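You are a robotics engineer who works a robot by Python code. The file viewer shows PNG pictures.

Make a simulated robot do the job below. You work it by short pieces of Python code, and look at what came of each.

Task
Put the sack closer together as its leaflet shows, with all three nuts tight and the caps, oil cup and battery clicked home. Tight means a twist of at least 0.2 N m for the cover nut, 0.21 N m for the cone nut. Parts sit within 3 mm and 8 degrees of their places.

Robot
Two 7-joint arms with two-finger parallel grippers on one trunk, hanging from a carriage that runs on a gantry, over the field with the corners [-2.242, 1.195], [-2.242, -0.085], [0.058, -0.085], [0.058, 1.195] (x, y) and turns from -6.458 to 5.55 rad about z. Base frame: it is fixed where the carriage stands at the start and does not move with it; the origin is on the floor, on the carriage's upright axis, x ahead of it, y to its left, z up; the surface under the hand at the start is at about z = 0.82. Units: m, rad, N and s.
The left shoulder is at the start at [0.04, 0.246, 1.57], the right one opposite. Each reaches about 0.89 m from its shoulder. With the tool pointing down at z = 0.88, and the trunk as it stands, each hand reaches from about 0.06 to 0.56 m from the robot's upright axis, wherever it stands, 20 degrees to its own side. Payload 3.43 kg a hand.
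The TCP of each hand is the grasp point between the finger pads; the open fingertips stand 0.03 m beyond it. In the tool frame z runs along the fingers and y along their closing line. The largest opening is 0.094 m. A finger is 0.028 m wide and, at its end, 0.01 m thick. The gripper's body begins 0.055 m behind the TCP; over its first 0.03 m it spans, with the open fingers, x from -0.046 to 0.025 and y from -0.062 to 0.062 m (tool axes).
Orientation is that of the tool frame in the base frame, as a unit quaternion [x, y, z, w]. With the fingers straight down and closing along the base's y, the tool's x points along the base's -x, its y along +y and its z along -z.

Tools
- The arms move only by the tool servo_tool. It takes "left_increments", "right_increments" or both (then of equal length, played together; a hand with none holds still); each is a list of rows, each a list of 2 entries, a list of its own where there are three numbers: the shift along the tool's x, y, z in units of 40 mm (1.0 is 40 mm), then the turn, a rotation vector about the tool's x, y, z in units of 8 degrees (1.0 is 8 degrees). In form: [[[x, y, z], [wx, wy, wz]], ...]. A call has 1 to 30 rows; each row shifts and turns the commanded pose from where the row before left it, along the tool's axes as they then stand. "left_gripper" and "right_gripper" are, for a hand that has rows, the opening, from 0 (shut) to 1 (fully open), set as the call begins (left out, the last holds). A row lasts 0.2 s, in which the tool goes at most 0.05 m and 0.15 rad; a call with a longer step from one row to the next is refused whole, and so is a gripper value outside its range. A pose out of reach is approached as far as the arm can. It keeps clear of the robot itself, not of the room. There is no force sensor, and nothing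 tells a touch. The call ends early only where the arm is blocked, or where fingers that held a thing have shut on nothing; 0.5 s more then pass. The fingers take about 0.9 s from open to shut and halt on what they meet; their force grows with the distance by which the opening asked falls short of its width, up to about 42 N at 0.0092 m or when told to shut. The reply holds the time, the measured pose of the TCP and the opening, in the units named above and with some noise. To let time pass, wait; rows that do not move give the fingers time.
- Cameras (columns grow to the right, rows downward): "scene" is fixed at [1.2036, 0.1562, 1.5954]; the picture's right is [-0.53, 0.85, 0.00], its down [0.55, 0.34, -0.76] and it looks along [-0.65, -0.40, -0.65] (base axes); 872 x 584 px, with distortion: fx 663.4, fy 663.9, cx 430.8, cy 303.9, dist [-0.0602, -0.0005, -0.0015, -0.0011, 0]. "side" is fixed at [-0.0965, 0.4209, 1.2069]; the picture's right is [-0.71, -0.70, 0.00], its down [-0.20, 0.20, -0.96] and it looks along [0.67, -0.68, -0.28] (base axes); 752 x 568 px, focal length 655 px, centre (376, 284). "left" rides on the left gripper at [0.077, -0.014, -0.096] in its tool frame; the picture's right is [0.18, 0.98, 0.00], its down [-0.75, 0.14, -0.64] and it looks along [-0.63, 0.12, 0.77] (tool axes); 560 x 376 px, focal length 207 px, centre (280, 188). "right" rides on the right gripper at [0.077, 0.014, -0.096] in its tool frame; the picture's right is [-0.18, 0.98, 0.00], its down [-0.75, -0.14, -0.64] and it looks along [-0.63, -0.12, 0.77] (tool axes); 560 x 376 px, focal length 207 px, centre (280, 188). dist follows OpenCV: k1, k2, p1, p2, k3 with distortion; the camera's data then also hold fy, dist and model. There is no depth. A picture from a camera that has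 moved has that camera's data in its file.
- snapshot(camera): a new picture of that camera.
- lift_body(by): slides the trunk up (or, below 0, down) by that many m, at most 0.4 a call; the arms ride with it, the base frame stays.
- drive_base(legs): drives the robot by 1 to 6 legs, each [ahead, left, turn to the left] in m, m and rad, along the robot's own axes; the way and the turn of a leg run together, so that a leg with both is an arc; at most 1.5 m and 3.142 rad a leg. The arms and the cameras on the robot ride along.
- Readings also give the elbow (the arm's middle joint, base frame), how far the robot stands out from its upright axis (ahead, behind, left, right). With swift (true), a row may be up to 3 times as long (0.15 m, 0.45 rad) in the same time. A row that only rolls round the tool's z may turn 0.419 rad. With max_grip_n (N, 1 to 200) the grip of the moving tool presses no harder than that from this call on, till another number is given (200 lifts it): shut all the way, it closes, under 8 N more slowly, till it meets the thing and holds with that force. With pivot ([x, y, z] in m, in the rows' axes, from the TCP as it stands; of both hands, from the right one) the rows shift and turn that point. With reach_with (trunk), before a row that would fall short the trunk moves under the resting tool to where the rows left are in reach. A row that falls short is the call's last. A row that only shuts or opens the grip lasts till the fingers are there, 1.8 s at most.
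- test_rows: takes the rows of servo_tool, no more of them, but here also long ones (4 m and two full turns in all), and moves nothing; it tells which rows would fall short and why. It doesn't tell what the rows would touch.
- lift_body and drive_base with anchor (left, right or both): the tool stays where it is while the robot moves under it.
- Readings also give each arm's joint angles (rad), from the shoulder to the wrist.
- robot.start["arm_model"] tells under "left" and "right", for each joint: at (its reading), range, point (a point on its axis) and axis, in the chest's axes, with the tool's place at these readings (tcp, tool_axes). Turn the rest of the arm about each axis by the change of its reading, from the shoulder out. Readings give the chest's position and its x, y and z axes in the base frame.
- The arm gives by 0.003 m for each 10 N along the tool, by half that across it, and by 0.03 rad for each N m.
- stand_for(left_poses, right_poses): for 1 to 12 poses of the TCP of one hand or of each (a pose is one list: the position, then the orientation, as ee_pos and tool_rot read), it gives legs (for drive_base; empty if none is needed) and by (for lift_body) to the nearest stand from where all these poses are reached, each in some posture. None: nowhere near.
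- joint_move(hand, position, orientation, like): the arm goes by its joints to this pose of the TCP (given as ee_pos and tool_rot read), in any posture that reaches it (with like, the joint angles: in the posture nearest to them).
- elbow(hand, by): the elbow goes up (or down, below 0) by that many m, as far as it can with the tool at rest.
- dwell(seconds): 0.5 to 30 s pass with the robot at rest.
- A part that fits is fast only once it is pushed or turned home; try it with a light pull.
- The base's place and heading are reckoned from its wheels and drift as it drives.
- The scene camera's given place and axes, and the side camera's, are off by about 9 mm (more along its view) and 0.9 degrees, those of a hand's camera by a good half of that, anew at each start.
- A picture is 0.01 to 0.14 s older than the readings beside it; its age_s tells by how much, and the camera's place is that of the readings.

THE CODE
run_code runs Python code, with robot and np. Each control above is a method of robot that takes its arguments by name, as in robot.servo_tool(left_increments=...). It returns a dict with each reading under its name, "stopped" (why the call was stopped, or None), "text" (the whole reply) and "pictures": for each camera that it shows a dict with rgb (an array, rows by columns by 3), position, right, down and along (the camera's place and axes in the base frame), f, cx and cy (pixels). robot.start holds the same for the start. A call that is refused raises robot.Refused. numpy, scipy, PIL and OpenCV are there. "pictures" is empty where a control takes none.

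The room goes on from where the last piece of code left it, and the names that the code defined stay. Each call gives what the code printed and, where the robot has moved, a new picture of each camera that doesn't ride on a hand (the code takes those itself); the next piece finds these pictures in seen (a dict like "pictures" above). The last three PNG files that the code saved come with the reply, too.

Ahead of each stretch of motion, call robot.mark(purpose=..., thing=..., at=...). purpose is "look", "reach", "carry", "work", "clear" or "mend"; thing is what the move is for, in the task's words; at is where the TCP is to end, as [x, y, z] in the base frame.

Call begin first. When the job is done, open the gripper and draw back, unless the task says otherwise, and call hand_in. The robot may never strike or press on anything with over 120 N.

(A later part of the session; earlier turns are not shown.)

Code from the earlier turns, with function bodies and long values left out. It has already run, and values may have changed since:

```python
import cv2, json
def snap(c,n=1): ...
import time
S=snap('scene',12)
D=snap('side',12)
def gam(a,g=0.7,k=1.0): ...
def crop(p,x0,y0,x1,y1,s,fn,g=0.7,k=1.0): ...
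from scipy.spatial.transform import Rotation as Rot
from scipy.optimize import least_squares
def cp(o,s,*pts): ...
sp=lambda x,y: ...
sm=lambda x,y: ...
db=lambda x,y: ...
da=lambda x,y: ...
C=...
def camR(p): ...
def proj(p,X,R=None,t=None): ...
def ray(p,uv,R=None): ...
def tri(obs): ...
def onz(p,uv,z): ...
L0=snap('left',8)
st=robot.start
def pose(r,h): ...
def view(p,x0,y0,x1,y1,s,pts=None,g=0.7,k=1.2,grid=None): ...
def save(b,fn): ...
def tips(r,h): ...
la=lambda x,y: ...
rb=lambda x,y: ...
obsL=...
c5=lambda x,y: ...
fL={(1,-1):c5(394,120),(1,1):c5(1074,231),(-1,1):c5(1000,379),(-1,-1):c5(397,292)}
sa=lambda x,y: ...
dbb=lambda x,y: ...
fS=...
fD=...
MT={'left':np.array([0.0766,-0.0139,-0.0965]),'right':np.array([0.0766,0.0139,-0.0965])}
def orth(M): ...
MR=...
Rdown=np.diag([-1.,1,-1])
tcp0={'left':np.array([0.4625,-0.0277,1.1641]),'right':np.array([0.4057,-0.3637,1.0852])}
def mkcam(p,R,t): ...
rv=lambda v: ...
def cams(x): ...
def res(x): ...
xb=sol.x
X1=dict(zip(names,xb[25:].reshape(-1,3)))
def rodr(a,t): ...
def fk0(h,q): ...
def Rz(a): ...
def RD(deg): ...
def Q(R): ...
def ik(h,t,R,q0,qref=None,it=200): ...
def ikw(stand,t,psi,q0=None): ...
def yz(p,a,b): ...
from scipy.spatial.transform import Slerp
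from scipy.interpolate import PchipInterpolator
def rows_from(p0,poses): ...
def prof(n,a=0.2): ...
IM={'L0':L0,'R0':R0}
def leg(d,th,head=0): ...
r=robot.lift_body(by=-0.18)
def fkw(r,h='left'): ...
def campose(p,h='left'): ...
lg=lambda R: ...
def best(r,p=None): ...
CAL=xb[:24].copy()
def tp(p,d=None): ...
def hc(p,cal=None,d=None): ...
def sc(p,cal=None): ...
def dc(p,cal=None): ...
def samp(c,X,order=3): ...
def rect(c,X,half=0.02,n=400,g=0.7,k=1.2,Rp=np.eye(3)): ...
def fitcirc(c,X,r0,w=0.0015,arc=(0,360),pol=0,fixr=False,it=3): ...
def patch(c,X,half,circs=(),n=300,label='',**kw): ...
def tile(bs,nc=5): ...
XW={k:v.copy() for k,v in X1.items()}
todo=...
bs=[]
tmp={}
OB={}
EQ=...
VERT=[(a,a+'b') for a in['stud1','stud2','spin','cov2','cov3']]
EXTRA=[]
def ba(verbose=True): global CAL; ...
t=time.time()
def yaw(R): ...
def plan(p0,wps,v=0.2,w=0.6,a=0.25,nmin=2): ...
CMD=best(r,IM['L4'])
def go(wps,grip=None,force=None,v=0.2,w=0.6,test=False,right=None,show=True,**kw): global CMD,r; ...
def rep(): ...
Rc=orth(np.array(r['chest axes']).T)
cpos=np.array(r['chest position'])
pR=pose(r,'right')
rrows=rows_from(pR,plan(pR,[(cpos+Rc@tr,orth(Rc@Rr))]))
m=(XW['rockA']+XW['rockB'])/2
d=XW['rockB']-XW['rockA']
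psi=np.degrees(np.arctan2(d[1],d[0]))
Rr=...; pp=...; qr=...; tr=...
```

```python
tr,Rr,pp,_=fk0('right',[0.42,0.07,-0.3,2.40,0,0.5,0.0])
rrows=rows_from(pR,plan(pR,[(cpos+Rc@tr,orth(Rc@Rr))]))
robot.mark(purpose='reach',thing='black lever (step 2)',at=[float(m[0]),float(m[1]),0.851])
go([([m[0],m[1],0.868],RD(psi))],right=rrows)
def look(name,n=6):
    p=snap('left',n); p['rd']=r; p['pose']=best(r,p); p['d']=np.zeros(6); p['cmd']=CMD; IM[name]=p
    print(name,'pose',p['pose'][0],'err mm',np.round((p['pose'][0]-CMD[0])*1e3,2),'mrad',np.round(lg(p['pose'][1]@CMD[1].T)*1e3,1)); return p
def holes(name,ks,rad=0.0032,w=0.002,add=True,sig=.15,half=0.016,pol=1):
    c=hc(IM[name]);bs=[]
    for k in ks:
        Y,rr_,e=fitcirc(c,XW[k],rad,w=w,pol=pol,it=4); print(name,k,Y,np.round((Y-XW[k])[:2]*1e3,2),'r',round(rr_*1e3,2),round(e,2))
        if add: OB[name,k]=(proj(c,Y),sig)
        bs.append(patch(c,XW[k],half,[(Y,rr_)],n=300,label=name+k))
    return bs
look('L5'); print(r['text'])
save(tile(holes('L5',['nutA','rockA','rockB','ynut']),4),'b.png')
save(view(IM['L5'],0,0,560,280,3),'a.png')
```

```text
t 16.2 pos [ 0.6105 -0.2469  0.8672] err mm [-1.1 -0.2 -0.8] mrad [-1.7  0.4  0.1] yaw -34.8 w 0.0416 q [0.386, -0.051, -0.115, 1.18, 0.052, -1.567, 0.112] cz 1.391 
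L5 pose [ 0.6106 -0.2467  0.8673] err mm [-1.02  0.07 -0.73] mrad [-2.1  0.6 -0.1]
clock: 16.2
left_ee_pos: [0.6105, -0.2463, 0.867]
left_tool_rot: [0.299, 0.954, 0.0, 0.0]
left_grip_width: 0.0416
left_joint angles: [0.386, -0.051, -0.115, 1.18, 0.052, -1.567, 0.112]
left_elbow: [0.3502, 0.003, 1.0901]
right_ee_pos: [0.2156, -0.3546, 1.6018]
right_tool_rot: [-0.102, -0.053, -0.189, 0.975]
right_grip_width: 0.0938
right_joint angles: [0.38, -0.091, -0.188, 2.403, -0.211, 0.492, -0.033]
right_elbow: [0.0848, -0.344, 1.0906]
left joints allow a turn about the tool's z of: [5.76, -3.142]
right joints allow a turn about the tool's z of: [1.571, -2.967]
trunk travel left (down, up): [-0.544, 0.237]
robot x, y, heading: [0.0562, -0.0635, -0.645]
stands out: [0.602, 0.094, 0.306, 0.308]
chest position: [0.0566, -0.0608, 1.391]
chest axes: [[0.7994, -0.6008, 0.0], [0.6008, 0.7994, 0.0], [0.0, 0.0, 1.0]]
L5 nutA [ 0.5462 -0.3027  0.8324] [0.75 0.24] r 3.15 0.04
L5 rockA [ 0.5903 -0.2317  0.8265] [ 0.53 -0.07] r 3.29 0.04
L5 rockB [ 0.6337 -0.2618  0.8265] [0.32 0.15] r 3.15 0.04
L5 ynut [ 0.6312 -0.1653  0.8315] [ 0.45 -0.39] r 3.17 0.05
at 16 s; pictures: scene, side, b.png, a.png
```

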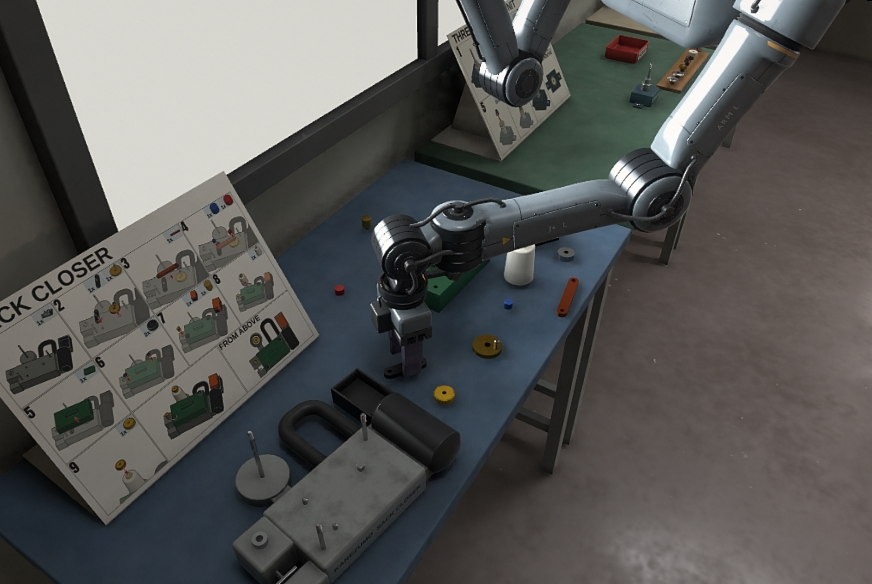

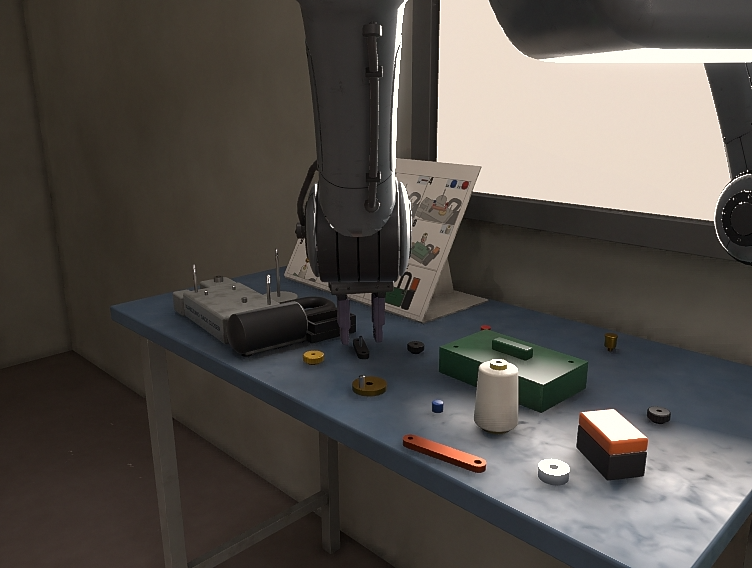

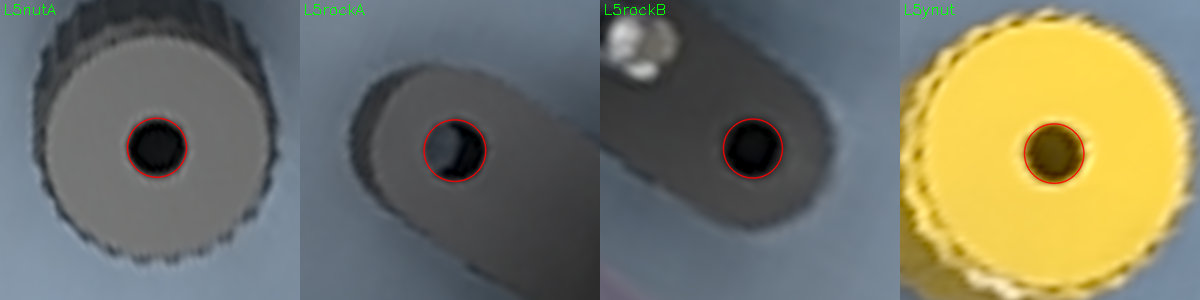

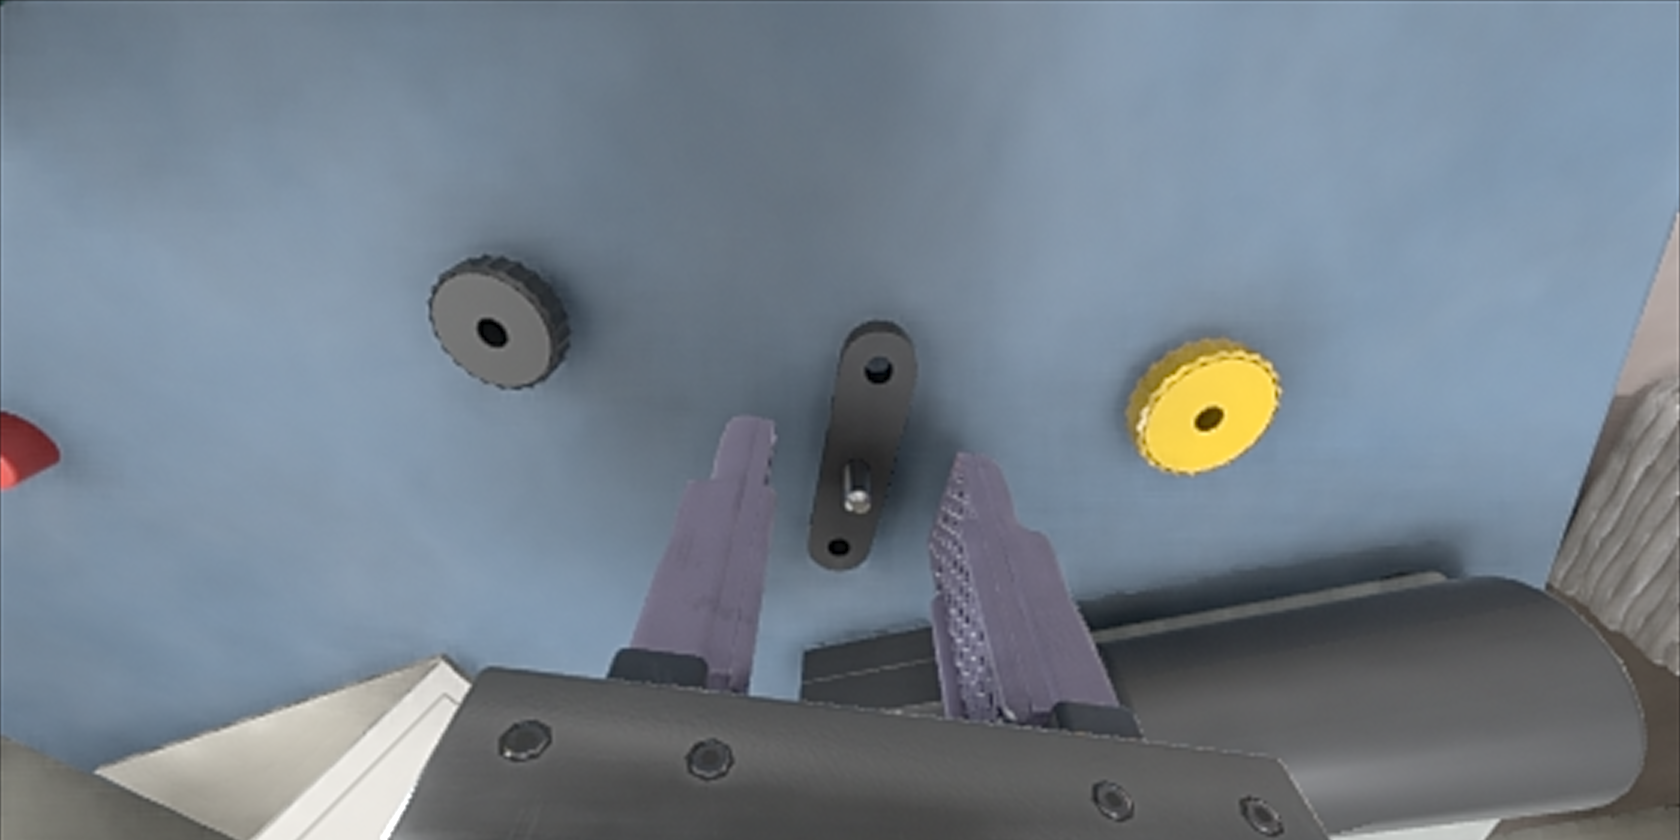

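```python
ba()
for k in['rockA','rockB','rockpin','cov2b']:print(k,XW[k])
def rebase(name,kr=0.6):
    global CMD
    t,R=tp(IM[name]); CMD=(t.copy(),rv(kr*lg(R@CMD[1].T))@CMD[1])
def grip(w,force=None,n=1):
    global r
    a=dict(left_increments=[[[0,0,0],[0,0,0]]]*n,left_gripper=min(1,w/0.094))
    if force: a['max_grip_n']=force
    r=robot.servo_tool(**a); rep()
rebase('L5')
m=(XW['rockA']+XW['rockB'])/2
go([([m[0],m[1],m[2]+0.0242],RD(psi))],v=0.06)
grip(0,25)
look('L6')
save(tile(holes('L6',['nutA','ynut'])+holes('L6',['rockA','rockB'],add=False),4),'b.png')
save(view(IM['L6'],180,80,400,250,6,k=1.6),'a.png')
```

```text
big D stud2 [-0.8603  0.1027]
rms 0.632991619163395 handcal [ 3.9022 -3.9045 -1.6582  2.7703  2.4073  8.0119] sd [0.3732 0.297  0.4193 1.2111 1.5399 1.6205]
rockA [ 0.5901 -0.2316  0.8262]
rockB [ 0.6338 -0.2619  0.8262]
rockpin [ 0.6113 -0.2463  0.8422]
cov2b [ 0.2941 -0.2603  0.8193]
t 17.1 pos [ 0.6126 -0.2471  0.8505] err mm [ 0.6 -0.3  0.1] mrad [-2.   1.1  0.4] yaw -34.8 w 0.0416 q [0.4, -0.052, -0.108, 1.114, 0.049, -1.517, 0.11] cz 1.391 
t 18.7 pos [ 0.6125 -0.247   0.8507] err mm [ 0.6 -0.3  0.3] mrad [-2.3  0.9 -0.4] yaw -34.8 w 0.0171 q [0.4, -0.052, -0.108, 1.115, 0.049, -1.517, 0.108] cz 1.391 
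L6 pose [ 0.6121 -0.2464  0.8506] err mm [0.18 0.39 0.17] mrad [-2.3  1.6 -0.1]
L6 nutA [ 0.5452 -0.3028  0.832 ] [-0.51  0.26] r 3.2 0.04
L6 ynut [ 0.6304 -0.1649  0.8313] [-0.7 -0. ] r 3.17 0.05
L6 rockA [ 0.5902 -0.2307  0.8262] [0.1 0.9] r 3.29 0.04
L6 rockB [ 0.6335 -0.2619  0.8262] [-0.31 -0.03] r 4.05 0.27
at 19 s; pictures: scene, side, b.png, a.png
```

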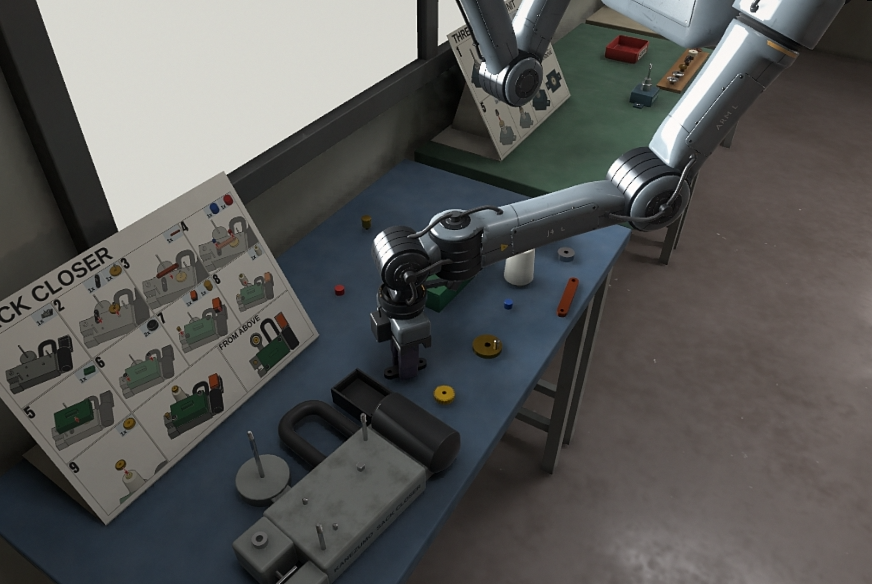

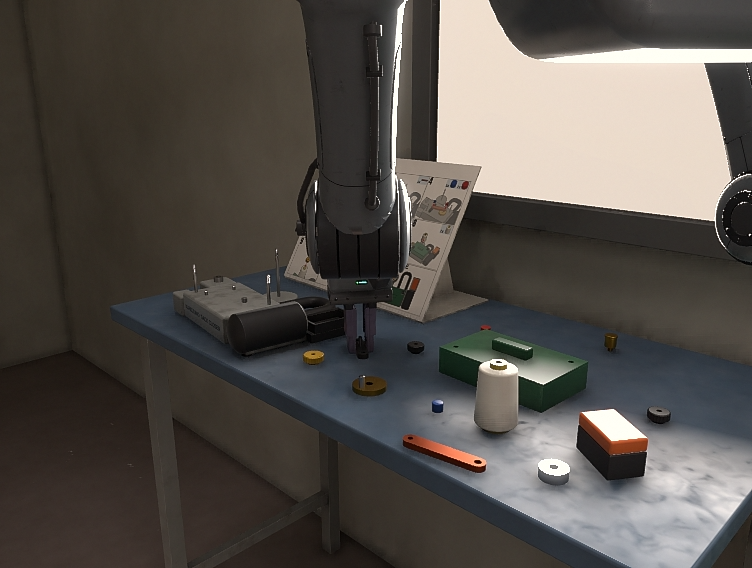

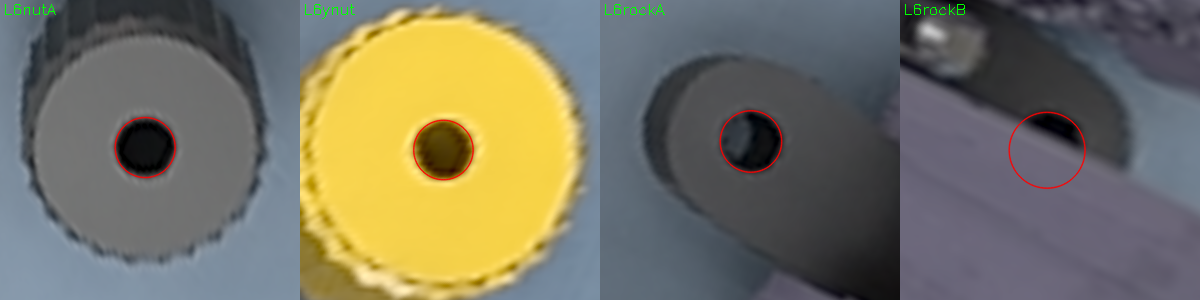

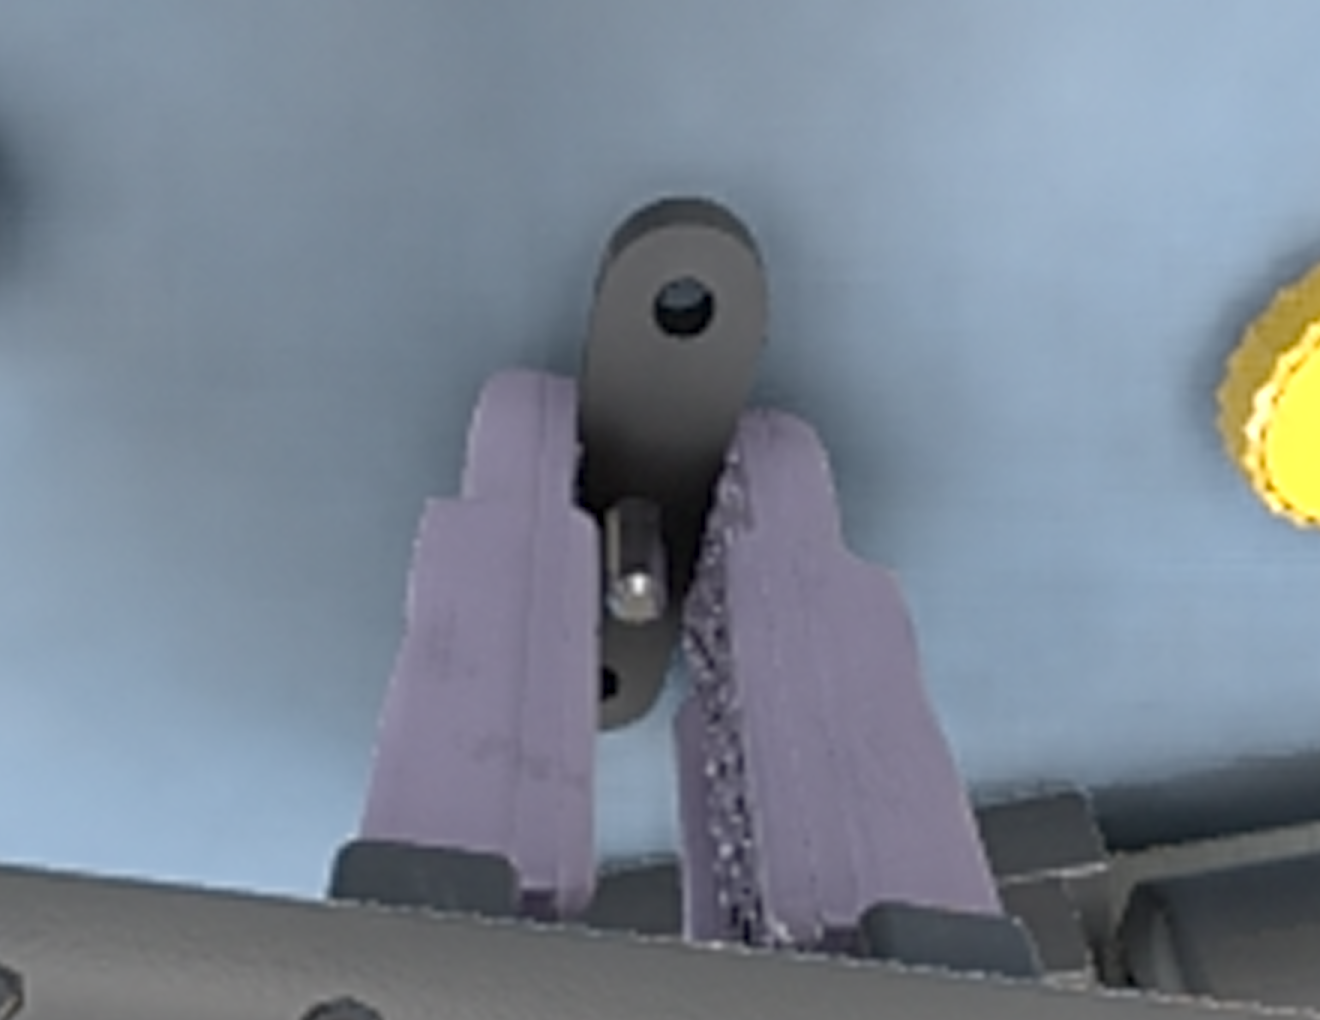

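```python
ba(False)
def toolcam(p): return mkcam(p,Rdown@rv(CAL[15:18])@MR['left'],Rdown@(MT['left']+CAL[12:15]))  # camera in an upright tool frame
def intool(name,X):
    t,R=tp(IM[name]); return Rdown@R.T@(np.array(X)-t)
def toworld(name,U):
    t,R=tp(IM[name]); return t+R@Rdown@np.array(U)
hA=fitcirc(toolcam(IM['L6']),intool('L6',XW['rockA']),.0032,pol=1); print(hA)
robot.mark(purpose='carry',thing='black lever onto its two pins',at=[0.905,-0.178,0.90])
p=CMD[0]
go([(p+[0.002,0.003,0.04],RD(psi-3)),([0.65,-0.215,0.955],RD(-55)),([0.73,-0.17,0.972],RD(-80))])
r=robot.drive_base(legs=[[0,0,-0.25]]*3,anchor='left'); print(r['text'])
```

```text
(array([-0.0268,  0.0005, -0.0247]), np.float64(0.0032936298358125704), 0.04752417374569351)
t 20.8 pos [ 0.6443 -0.2208  0.9502] err mm [-85.7 -50.8 -21.8] mrad [  2.2  -0.5 476.2] yaw -52.7 w 0.0001 q [0.454, 0.031, -0.211, 1.323, 0.552, -1.796, -0.639] cz 1.3906 stopped in row 5 (left hand): the held thing left the tool; the commanded pose is now the measured one
clock: 21.6
left_ee_pos: [0.6446, -0.2199, 0.9503]
left_tool_rot: [0.443, 0.897, 0.003, -0.001]
left_grip_width: 0.0001
left_joint angles: [0.445, 0.04, -0.208, 1.335, 0.553, -1.801, -0.637]
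left_elbow: [0.3792, 0.0139, 1.0964]
right_ee_pos: [0.2131, -0.3572, 1.6026]
right_tool_rot: [-0.103, -0.052, -0.194, 0.974]
right_grip_width: 0.0938
right_joint angles: [0.382, -0.089, -0.187, 2.403, -0.211, 0.49, -0.033]
right_elbow: [0.0814, -0.342, 1.091]
trunk travel left (down, up): [-0.544, 0.237]
robot x, y, heading: [0.0587, -0.0607, -0.656]
stands out: [0.614, 0.094, 0.313, 0.308]
chest position: [0.0566, -0.0608, 1.3906]
chest axes: [[0.7939, -0.6081, 0.0], [0.6081, 0.7939, 0.0001], [-0.0001, 0.0, 1.0]]
cut short: leg 1
at 22 s; pictures: scene, side
```

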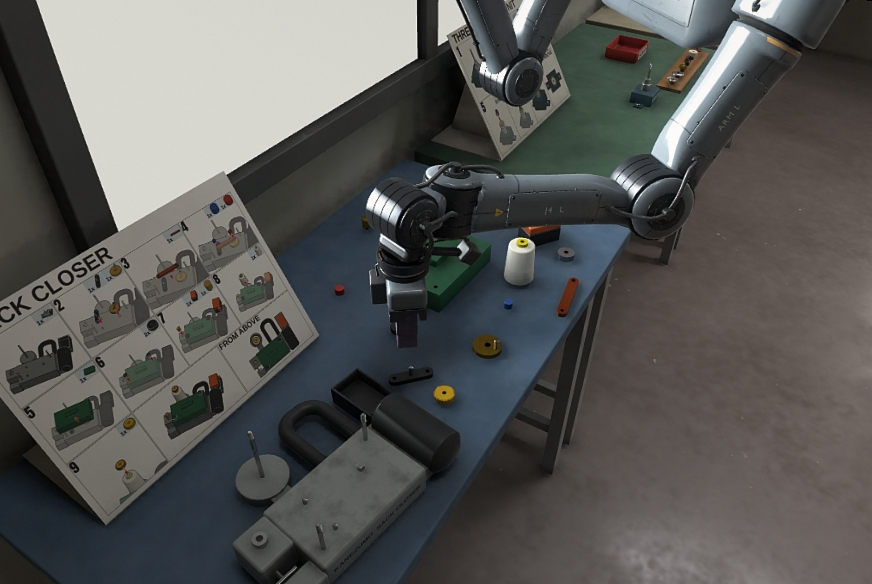

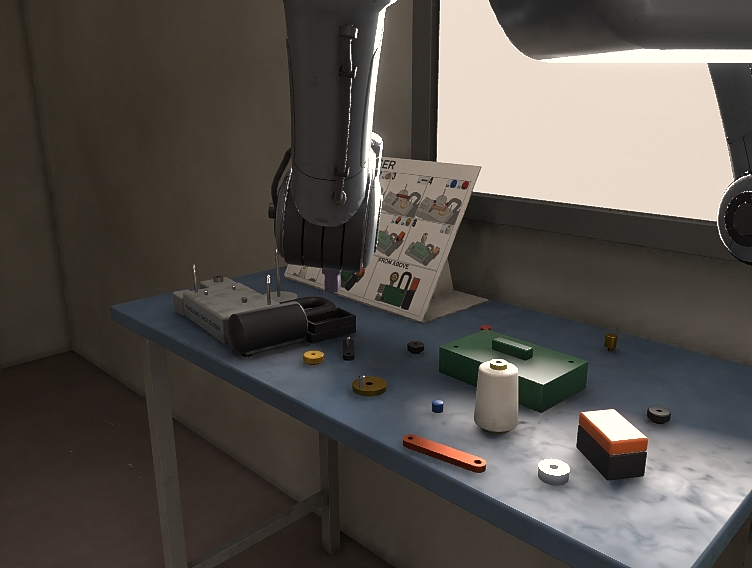

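```python
CMD=best(r); look('L7'); rebase('L7')
S1=snap('scene',6);D1=snap('side',6)
save(view(IM['L7'],0,0,560,280,3),'a.png')
save(np.hstack([view(S1,370,300,470,410,8,k=1.8),view(D1,300,260,400,370,8,k=1.8)]),'b.png')
```

```text
L7 pose [ 0.6442 -0.2196  0.9499] err mm [ 0.    0.58 -0.13] mrad [-0.2 -0.6  0.3]
at 22 s; pictures: a.png, b.png
```

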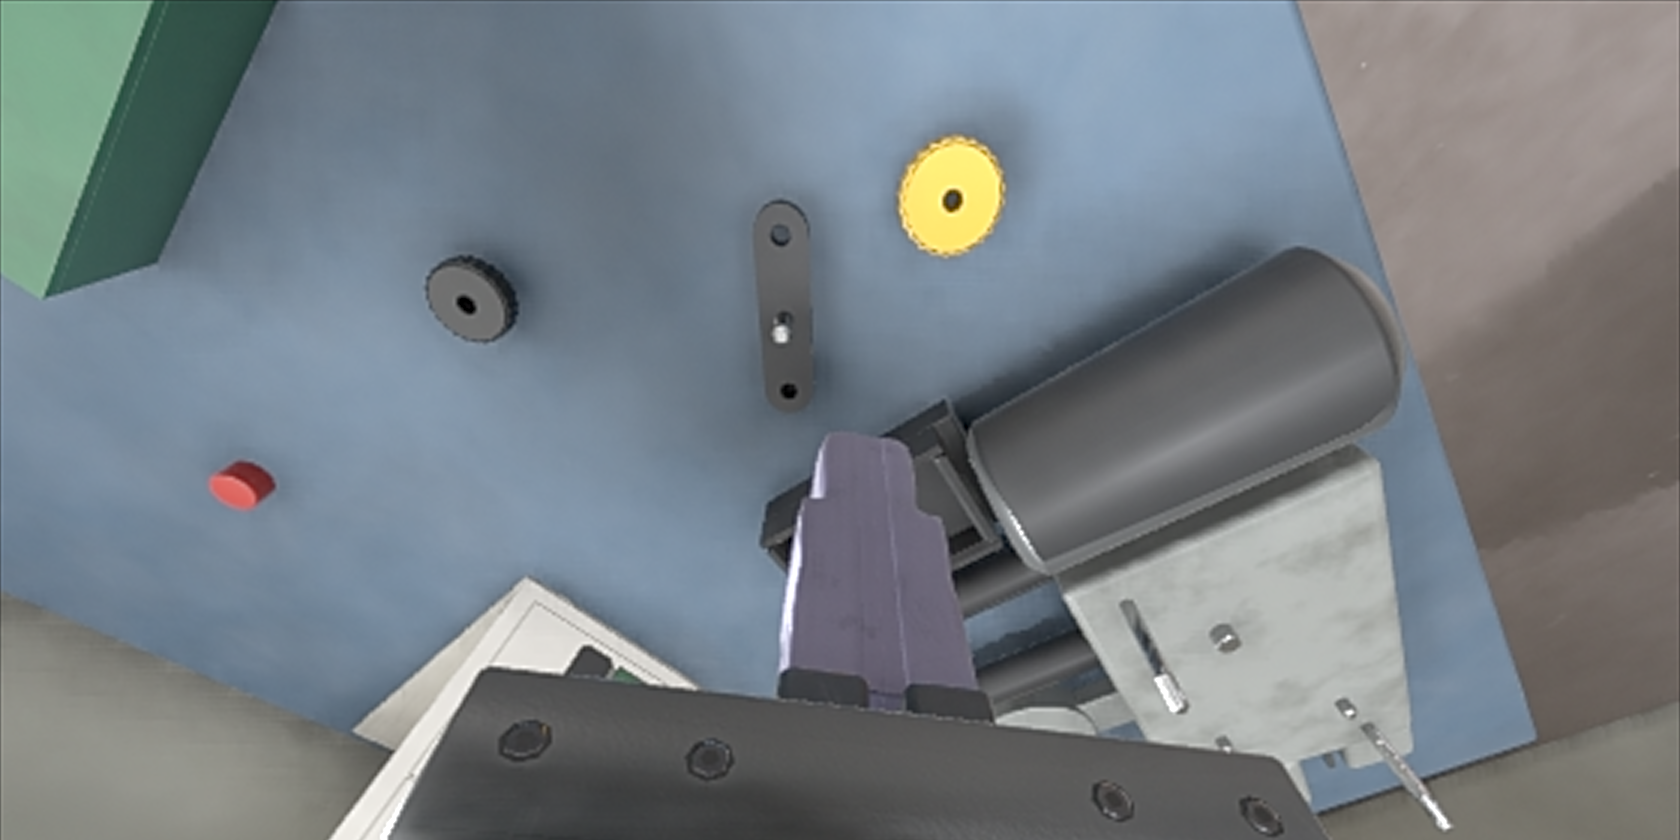

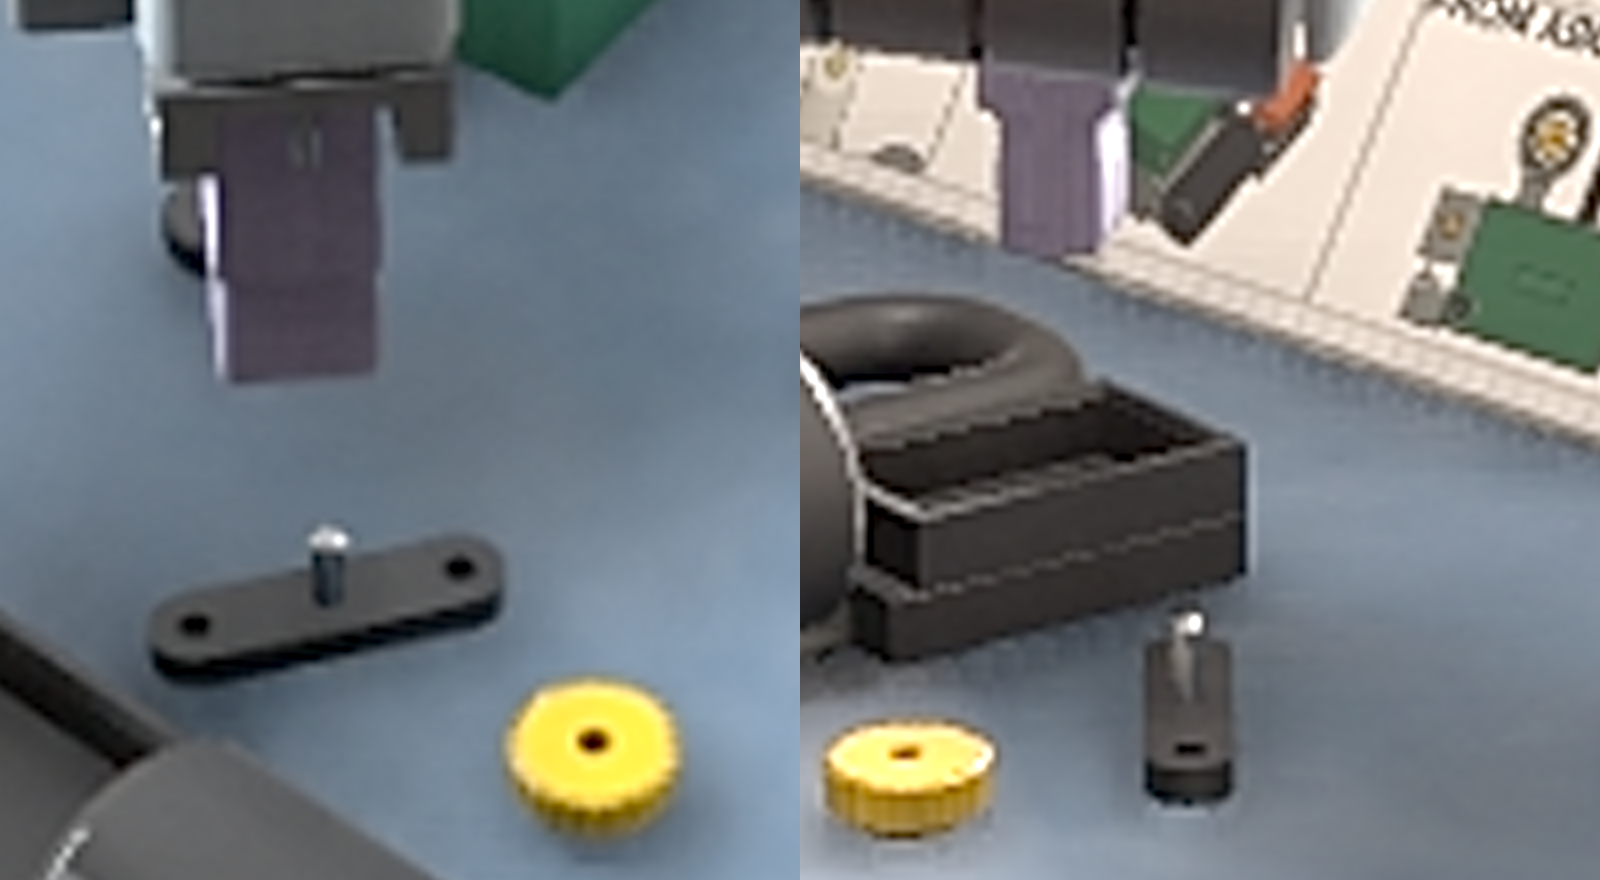

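```python
c=hc(IM['L7'])
XW['rA2']=onz(c,np.array([780,234])/3,XW['rockA'][2]);XW['rB2']=onz(c,np.array([788,390])/3,XW['rockA'][2])
bs=holes('L7',['nutA','ynut','rB2'])
OB['L7','rA2']=(np.array([780.3,234.3])/3,.25)
for k,uv in dict(cov4=(45,298),bay1=(760,545),red=(234,490),stud1=(1447,827),stud2=(1177,708)).items(): OB['L7',k]=(np.array(uv)/3,.6)
OB['S','rA2']=(np.array([370+459/8,300+568/8]),.25);OB['S','rB2']=(np.array([370+194/8,300+624/8]),.25);OB['D','rA2']=(np.array([300+(1190-800)/8,260+748/8]),.3)
EQ[5]=['rockA','rockB','rA2','rB2']; ba(); print(XW['rA2'],XW['rB2'],XW['cov2b'])
t,R=tp(IM['L7']); T=np.array([t+R@[x,y,.03] for x in(-.0138,.0138) for y in(-.01,0,.01)])
ring=lambda X,rad,n=24:np.array([np.array(X)+[rad*np.cos(a),rad*np.sin(a),0] for a in np.linspace(0,2*np.pi,n,endpoint=False)])
E=np.vstack([T,ring(XW['rA2'],.009),ring(XW['rA2']-[0,0,.007],.009)])
save(np.hstack([view(S1,385,335,445,395,13,proj(sc(S1),E),k=1.8),view(D1,310,280,370,370,13*2/3,proj(dc(D1),E),k=1.8)]),'b.png')
save(np.hstack([view(IM['L7'],240,120,340,220,8,proj(hc(IM['L7']),T)),view(IM['L7'],360,180,500,280,8,k=1)]),'a.png')
```

```text
L7 nutA [ 0.5457 -0.3036  0.8319] [ 0.16 -0.54] r 3.09 0.07
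L7 ynut [ 0.6311 -0.1653  0.8312] [ 0.14 -0.43] r 3.11 0.04
L7 rB2 [ 0.6419 -0.2479  0.8261] [ 0.61 -0.12] r 3.14 0.07
rms 0.6124633841639818 handcal [ 3.8713 -3.917  -1.7772  2.8586  2.9851  8.2322] sd [0.337  0.2674 0.401  1.0232 1.3185 1.5598]
[ 0.6023 -0.2115  0.8262] [ 0.6417 -0.2476  0.8262] [ 0.2941 -0.2604  0.8193]
at 22 s; pictures: b.png, a.png
```

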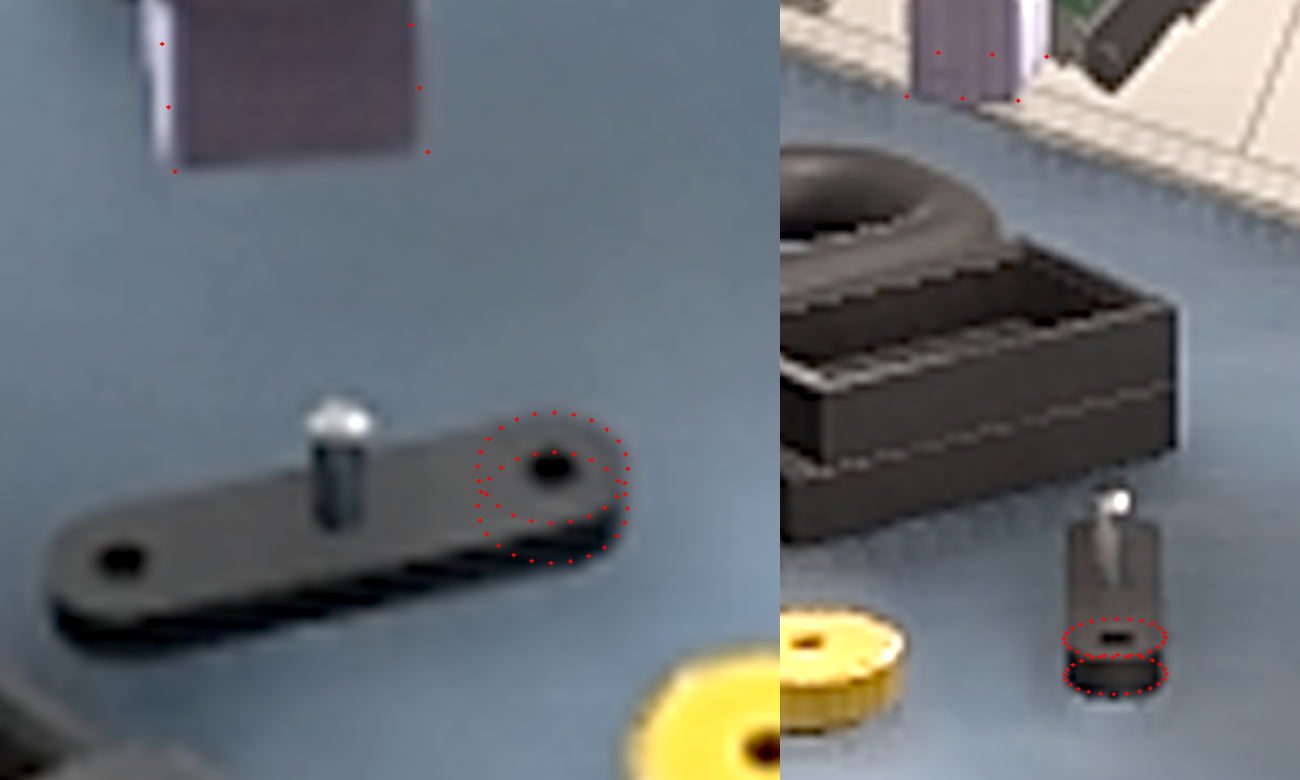

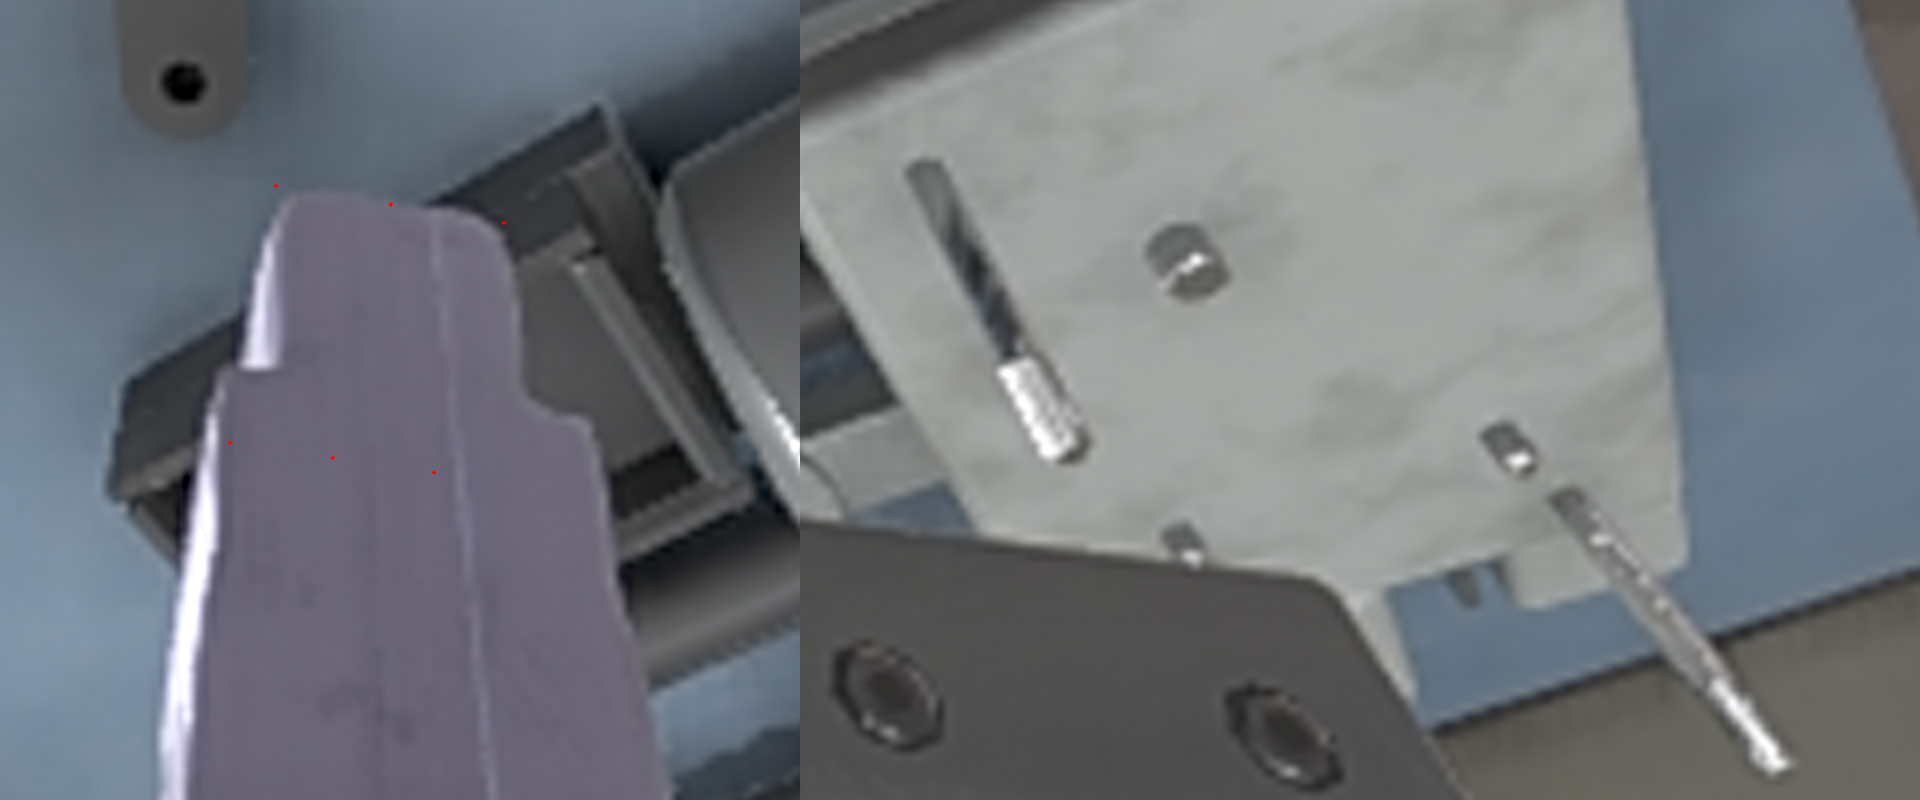

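```python
m=(XW['rA2']+XW['rB2'])/2; d=XW['rB2']-XW['rA2']; psi=np.degrees(np.arctan2(d[1],d[0])); print(m,psi,np.linalg.norm(d))
robot.mark(purpose='mend',thing='black lever that slipped',at=[float(m[0]),float(m[1]),0.849])
go([([m[0],m[1],0.882],RD(psi))],grip=0.038,v=0.12)
r=robot.drive_base(legs=[[0,0,-0.74]],anchor='left'); print(r['text'])
```

```text
[ 0.622  -0.2295  0.8262] -42.48103371407158 0.05335957322561536
t 23.1 pos [ 0.6219 -0.2297  0.8822] err mm [-0.1 -0.1  0.2] mrad [ 0.2 -0.1  2.1] yaw -42.4 w 0.0381 q [0.405, -0.049, -0.166, 1.192, 0.611, -1.606, -0.525] cz 1.3906 
clock: 29.3
left_ee_pos: [0.6232, -0.2241, 0.8825]
left_tool_rot: [0.36, 0.933, 0.001, 0.0]
left_grip_width: 0.0381
left_joint angles: [-0.131, 0.066, 0.627, 1.765, 0.799, -1.751, -0.761]
left_elbow: [0.3419, -0.0286, 1.051]
right_ee_pos: [-0.0261, -0.3862, 1.6015]
right_tool_rot: [-0.116, -0.011, -0.529, 0.841]
right_grip_width: 0.0938
right_joint angles: [0.38, -0.089, -0.187, 2.403, -0.211, 0.492, -0.033]
right_elbow: [-0.1121, -0.2889, 1.0908]
trunk travel left (down, up): [-0.544, 0.237]
robot x, y, heading: [0.0559, -0.0581, -1.388]
stands out: [0.423, 0.094, 0.58, 0.308]
chest position: [0.0566, -0.0608, 1.3909]
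chest axes: [[0.1847, -0.9828, 0.0], [0.9828, 0.1847, 0.0], [0.0, 0.0, 1.0]]
at 29 s; pictures: scene, side
```

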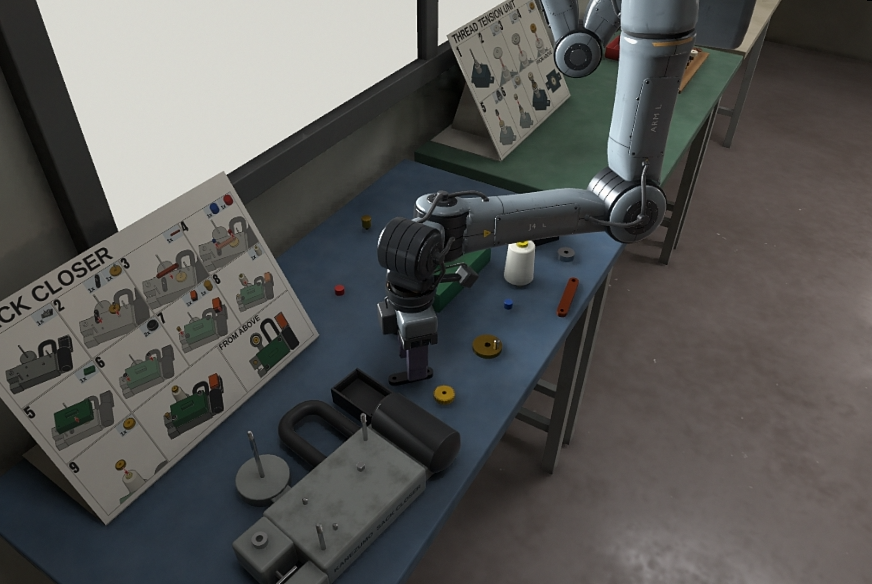

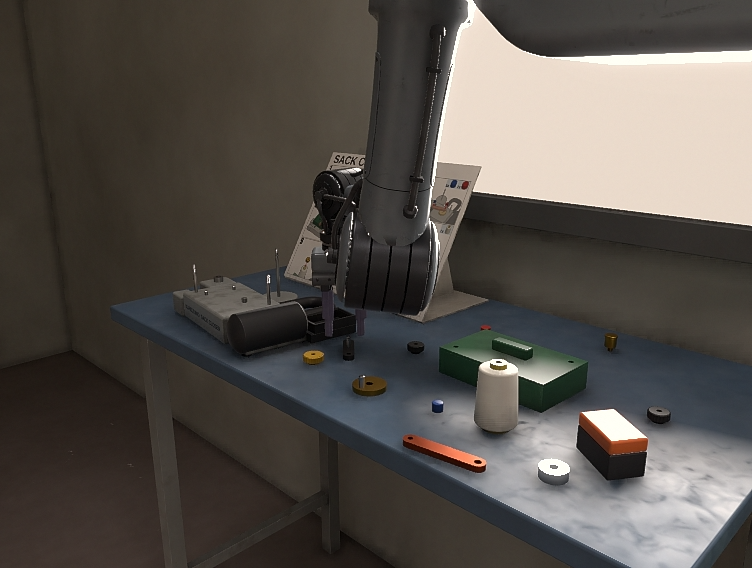

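```python
CMD=best(r); look('L8'); holes('L8',['nutA','ynut','rA2','rB2']); ba(); rebase('L8')
m=(XW['rA2']+XW['rB2'])/2; print(m)
go([([m[0],m[1],0.865],RD(psi)),([m[0],m[1],0.8483],RD(psi))],v=0.06)
look('L9'); holes('L9',['nutA','ynut','rA2','rB2']); ba(); print(tp(IM['L9'])[0],XW['rA2'])
D1=snap('side',6);S1=snap('scene',4)
save(np.hstack([view(S1,385,335,445,395,13,k=1.8),view(D1,318,310,378,370,13,k=1.8)]),'b.png')
```

```text
L8 pose [ 0.6232 -0.2241  0.882 ] err mm [-0.4   0.18 -0.38] mrad [ 0.1 -0.1 -0.6]
L8 nutA [ 0.5452 -0.303   0.832 ] [-0.35  0.1 ] r 3.11 0.05
L8 ynut [ 0.6307 -0.1649  0.8312] [-0.26  0.03] r 3.2 0.06
L8 rA2 [ 0.6021 -0.2116  0.8262] [-0.17 -0.1 ] r 3.26 0.05
L8 rB2 [ 0.6413 -0.2476  0.8262] [-0.36 -0.07] r 3.18 0.07
rms 0.6051778980203001 handcal [ 3.8443 -3.8984 -1.79    2.9476  3.1702  8.1673] sd [0.3304 0.2632 0.3997 1.0013 1.2605 1.5448]
[ 0.622  -0.2296  0.8262]
t 30.6 pos [ 0.622  -0.2291  0.8495] err mm [0.  0.5 1.2] mrad [0.7 1.4 4.4] yaw -42.2 w 0.0378 q [-0.07, 0.007, 0.677, 1.67, 0.778, -1.641, -0.805] cz 1.391 
L9 pose [ 0.6214 -0.2293  0.8494] err mm [-0.6   0.26  1.08] mrad [0.3 1.2 4.6]
L9 nutA [ 0.5457 -0.3025  0.832 ] [0.24 0.65] r 3.18 0.05
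L9 ynut [ 0.6309 -0.1645  0.8312] [-0.06  0.41] r 3.23 0.04
L9 rA2 [ 0.6025 -0.2111  0.8262] [0.12 0.47] r 3.3 0.05
L9 rB2 [ 0.6415 -0.2469  0.8262] [-0.13  0.67] r 3.22 0.06
rms 0.600525480098917 handcal [ 3.8413 -3.9593 -1.8114  2.6432  3.2312  8.0246] sd [0.3239 0.2596 0.3992 0.974  1.1933 1.5344]
[ 0.6212 -0.2297  0.8496] [ 0.6024 -0.2116  0.8261]
at 31 s; pictures: scene, side, b.png
```

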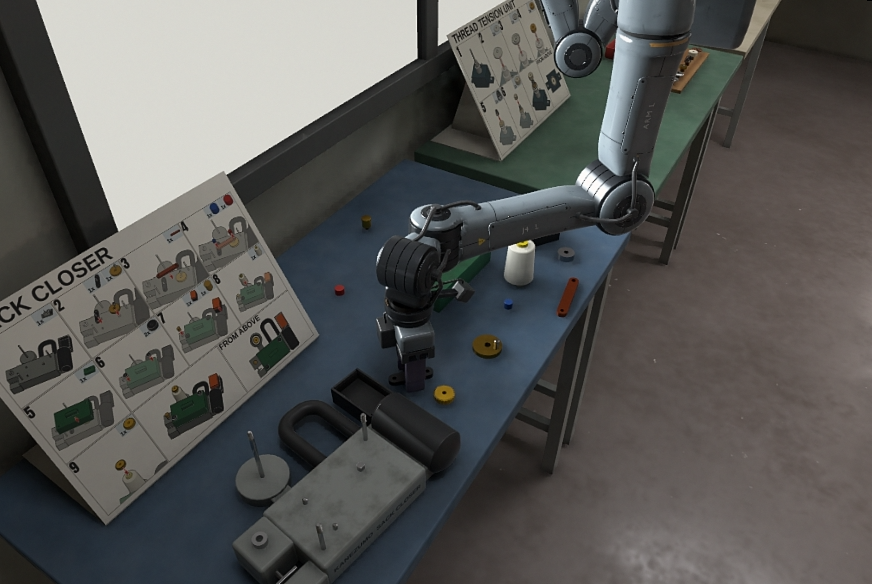

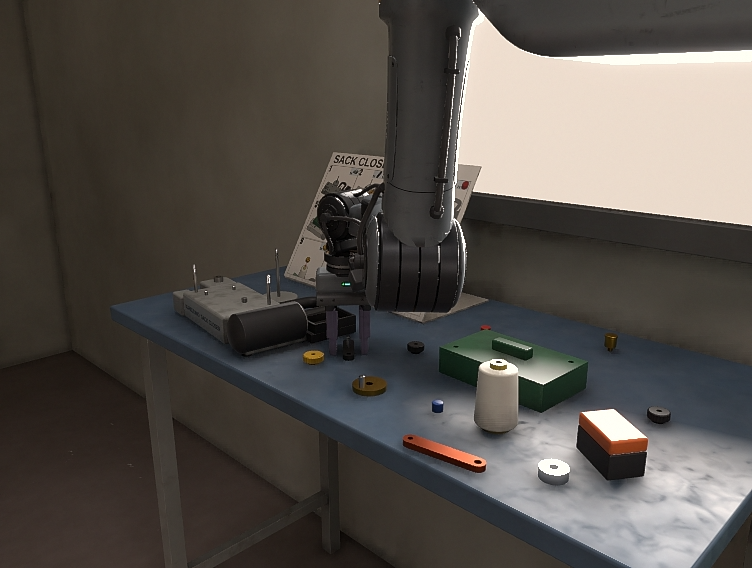

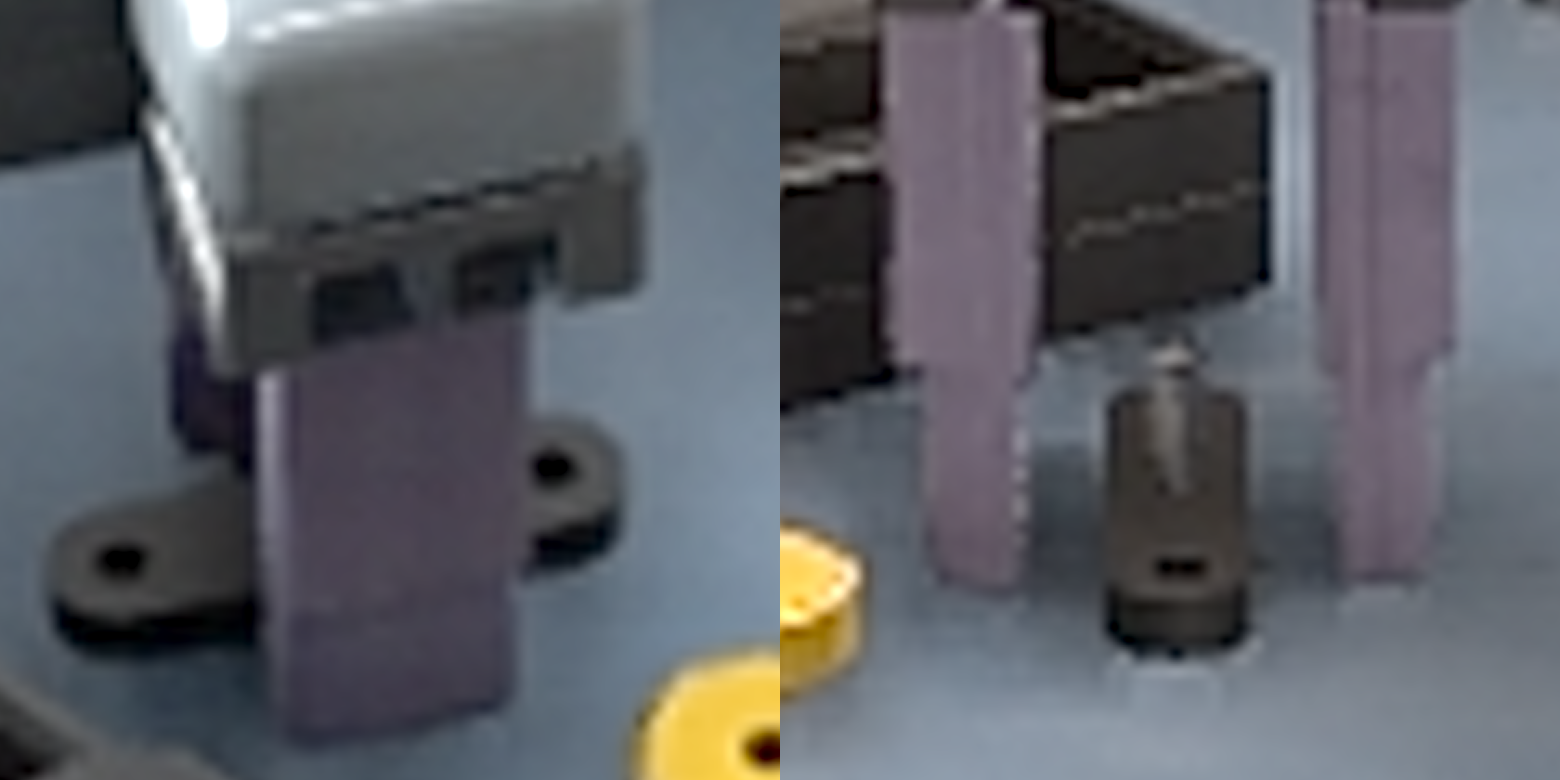

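```python
grip(0,12)
look('L10')
hA=fitcirc(toolcam(IM['L10']),intool('L10',XW['rA2']),.0032,pol=1); print(hA)
go([(CMD[0]+[0,0,0.008],CMD[1])],v=0.03)
look('L11')
print(fitcirc(toolcam(IM['L11']),hA[0],.0032,pol=1))
D1=snap('side',6);S1=snap('scene',4)
save(np.hstack([view(S1,385,335,445,395,13,k=1.8),view(D1,318,310,378,370,13,k=1.8)]),'b.png')
save(np.hstack([view(IM[k],240,100,340,220,8,k=1.6) for k in('L10','L11')]),'a.png')
```

```text
t 32.6 pos [ 0.6225 -0.2299  0.8496] err mm [ 0.6 -0.3  1.3] mrad [0.3 0.2 0.1] yaw -42.5 w 0.0176 q [-0.07, 0.007, 0.677, 1.67, 0.775, -1.641, -0.806] cz 1.3909 
L10 pose [ 0.6222 -0.2299  0.8492] err mm [ 0.22 -0.28  0.89] mrad [-0.  -0.1 -0.2]
(array([-0.027 ,  0.0004, -0.0231]), np.float64(0.003312627637169444), 0.060368958303049336)
t 33.5 pos [ 0.6216 -0.2301  0.8571] err mm [-0.3 -0.5  0.8] mrad [-1.2  1.1  0.5] yaw -42.5 w 0.0176 q [-0.084, 0.017, 0.661, 1.693, 0.78, -1.665, -0.792] cz 1.3908 
L11 pose [ 0.6213 -0.23    0.8567] err mm [-0.72 -0.42  0.44] mrad [-0.6  0.6  0.4]
(array([-0.027 ,  0.0004, -0.0231]), np.float64(0.003294728654395208), 0.052508042845781366)
at 34 s; pictures: scene, side, b.png, a.png
```

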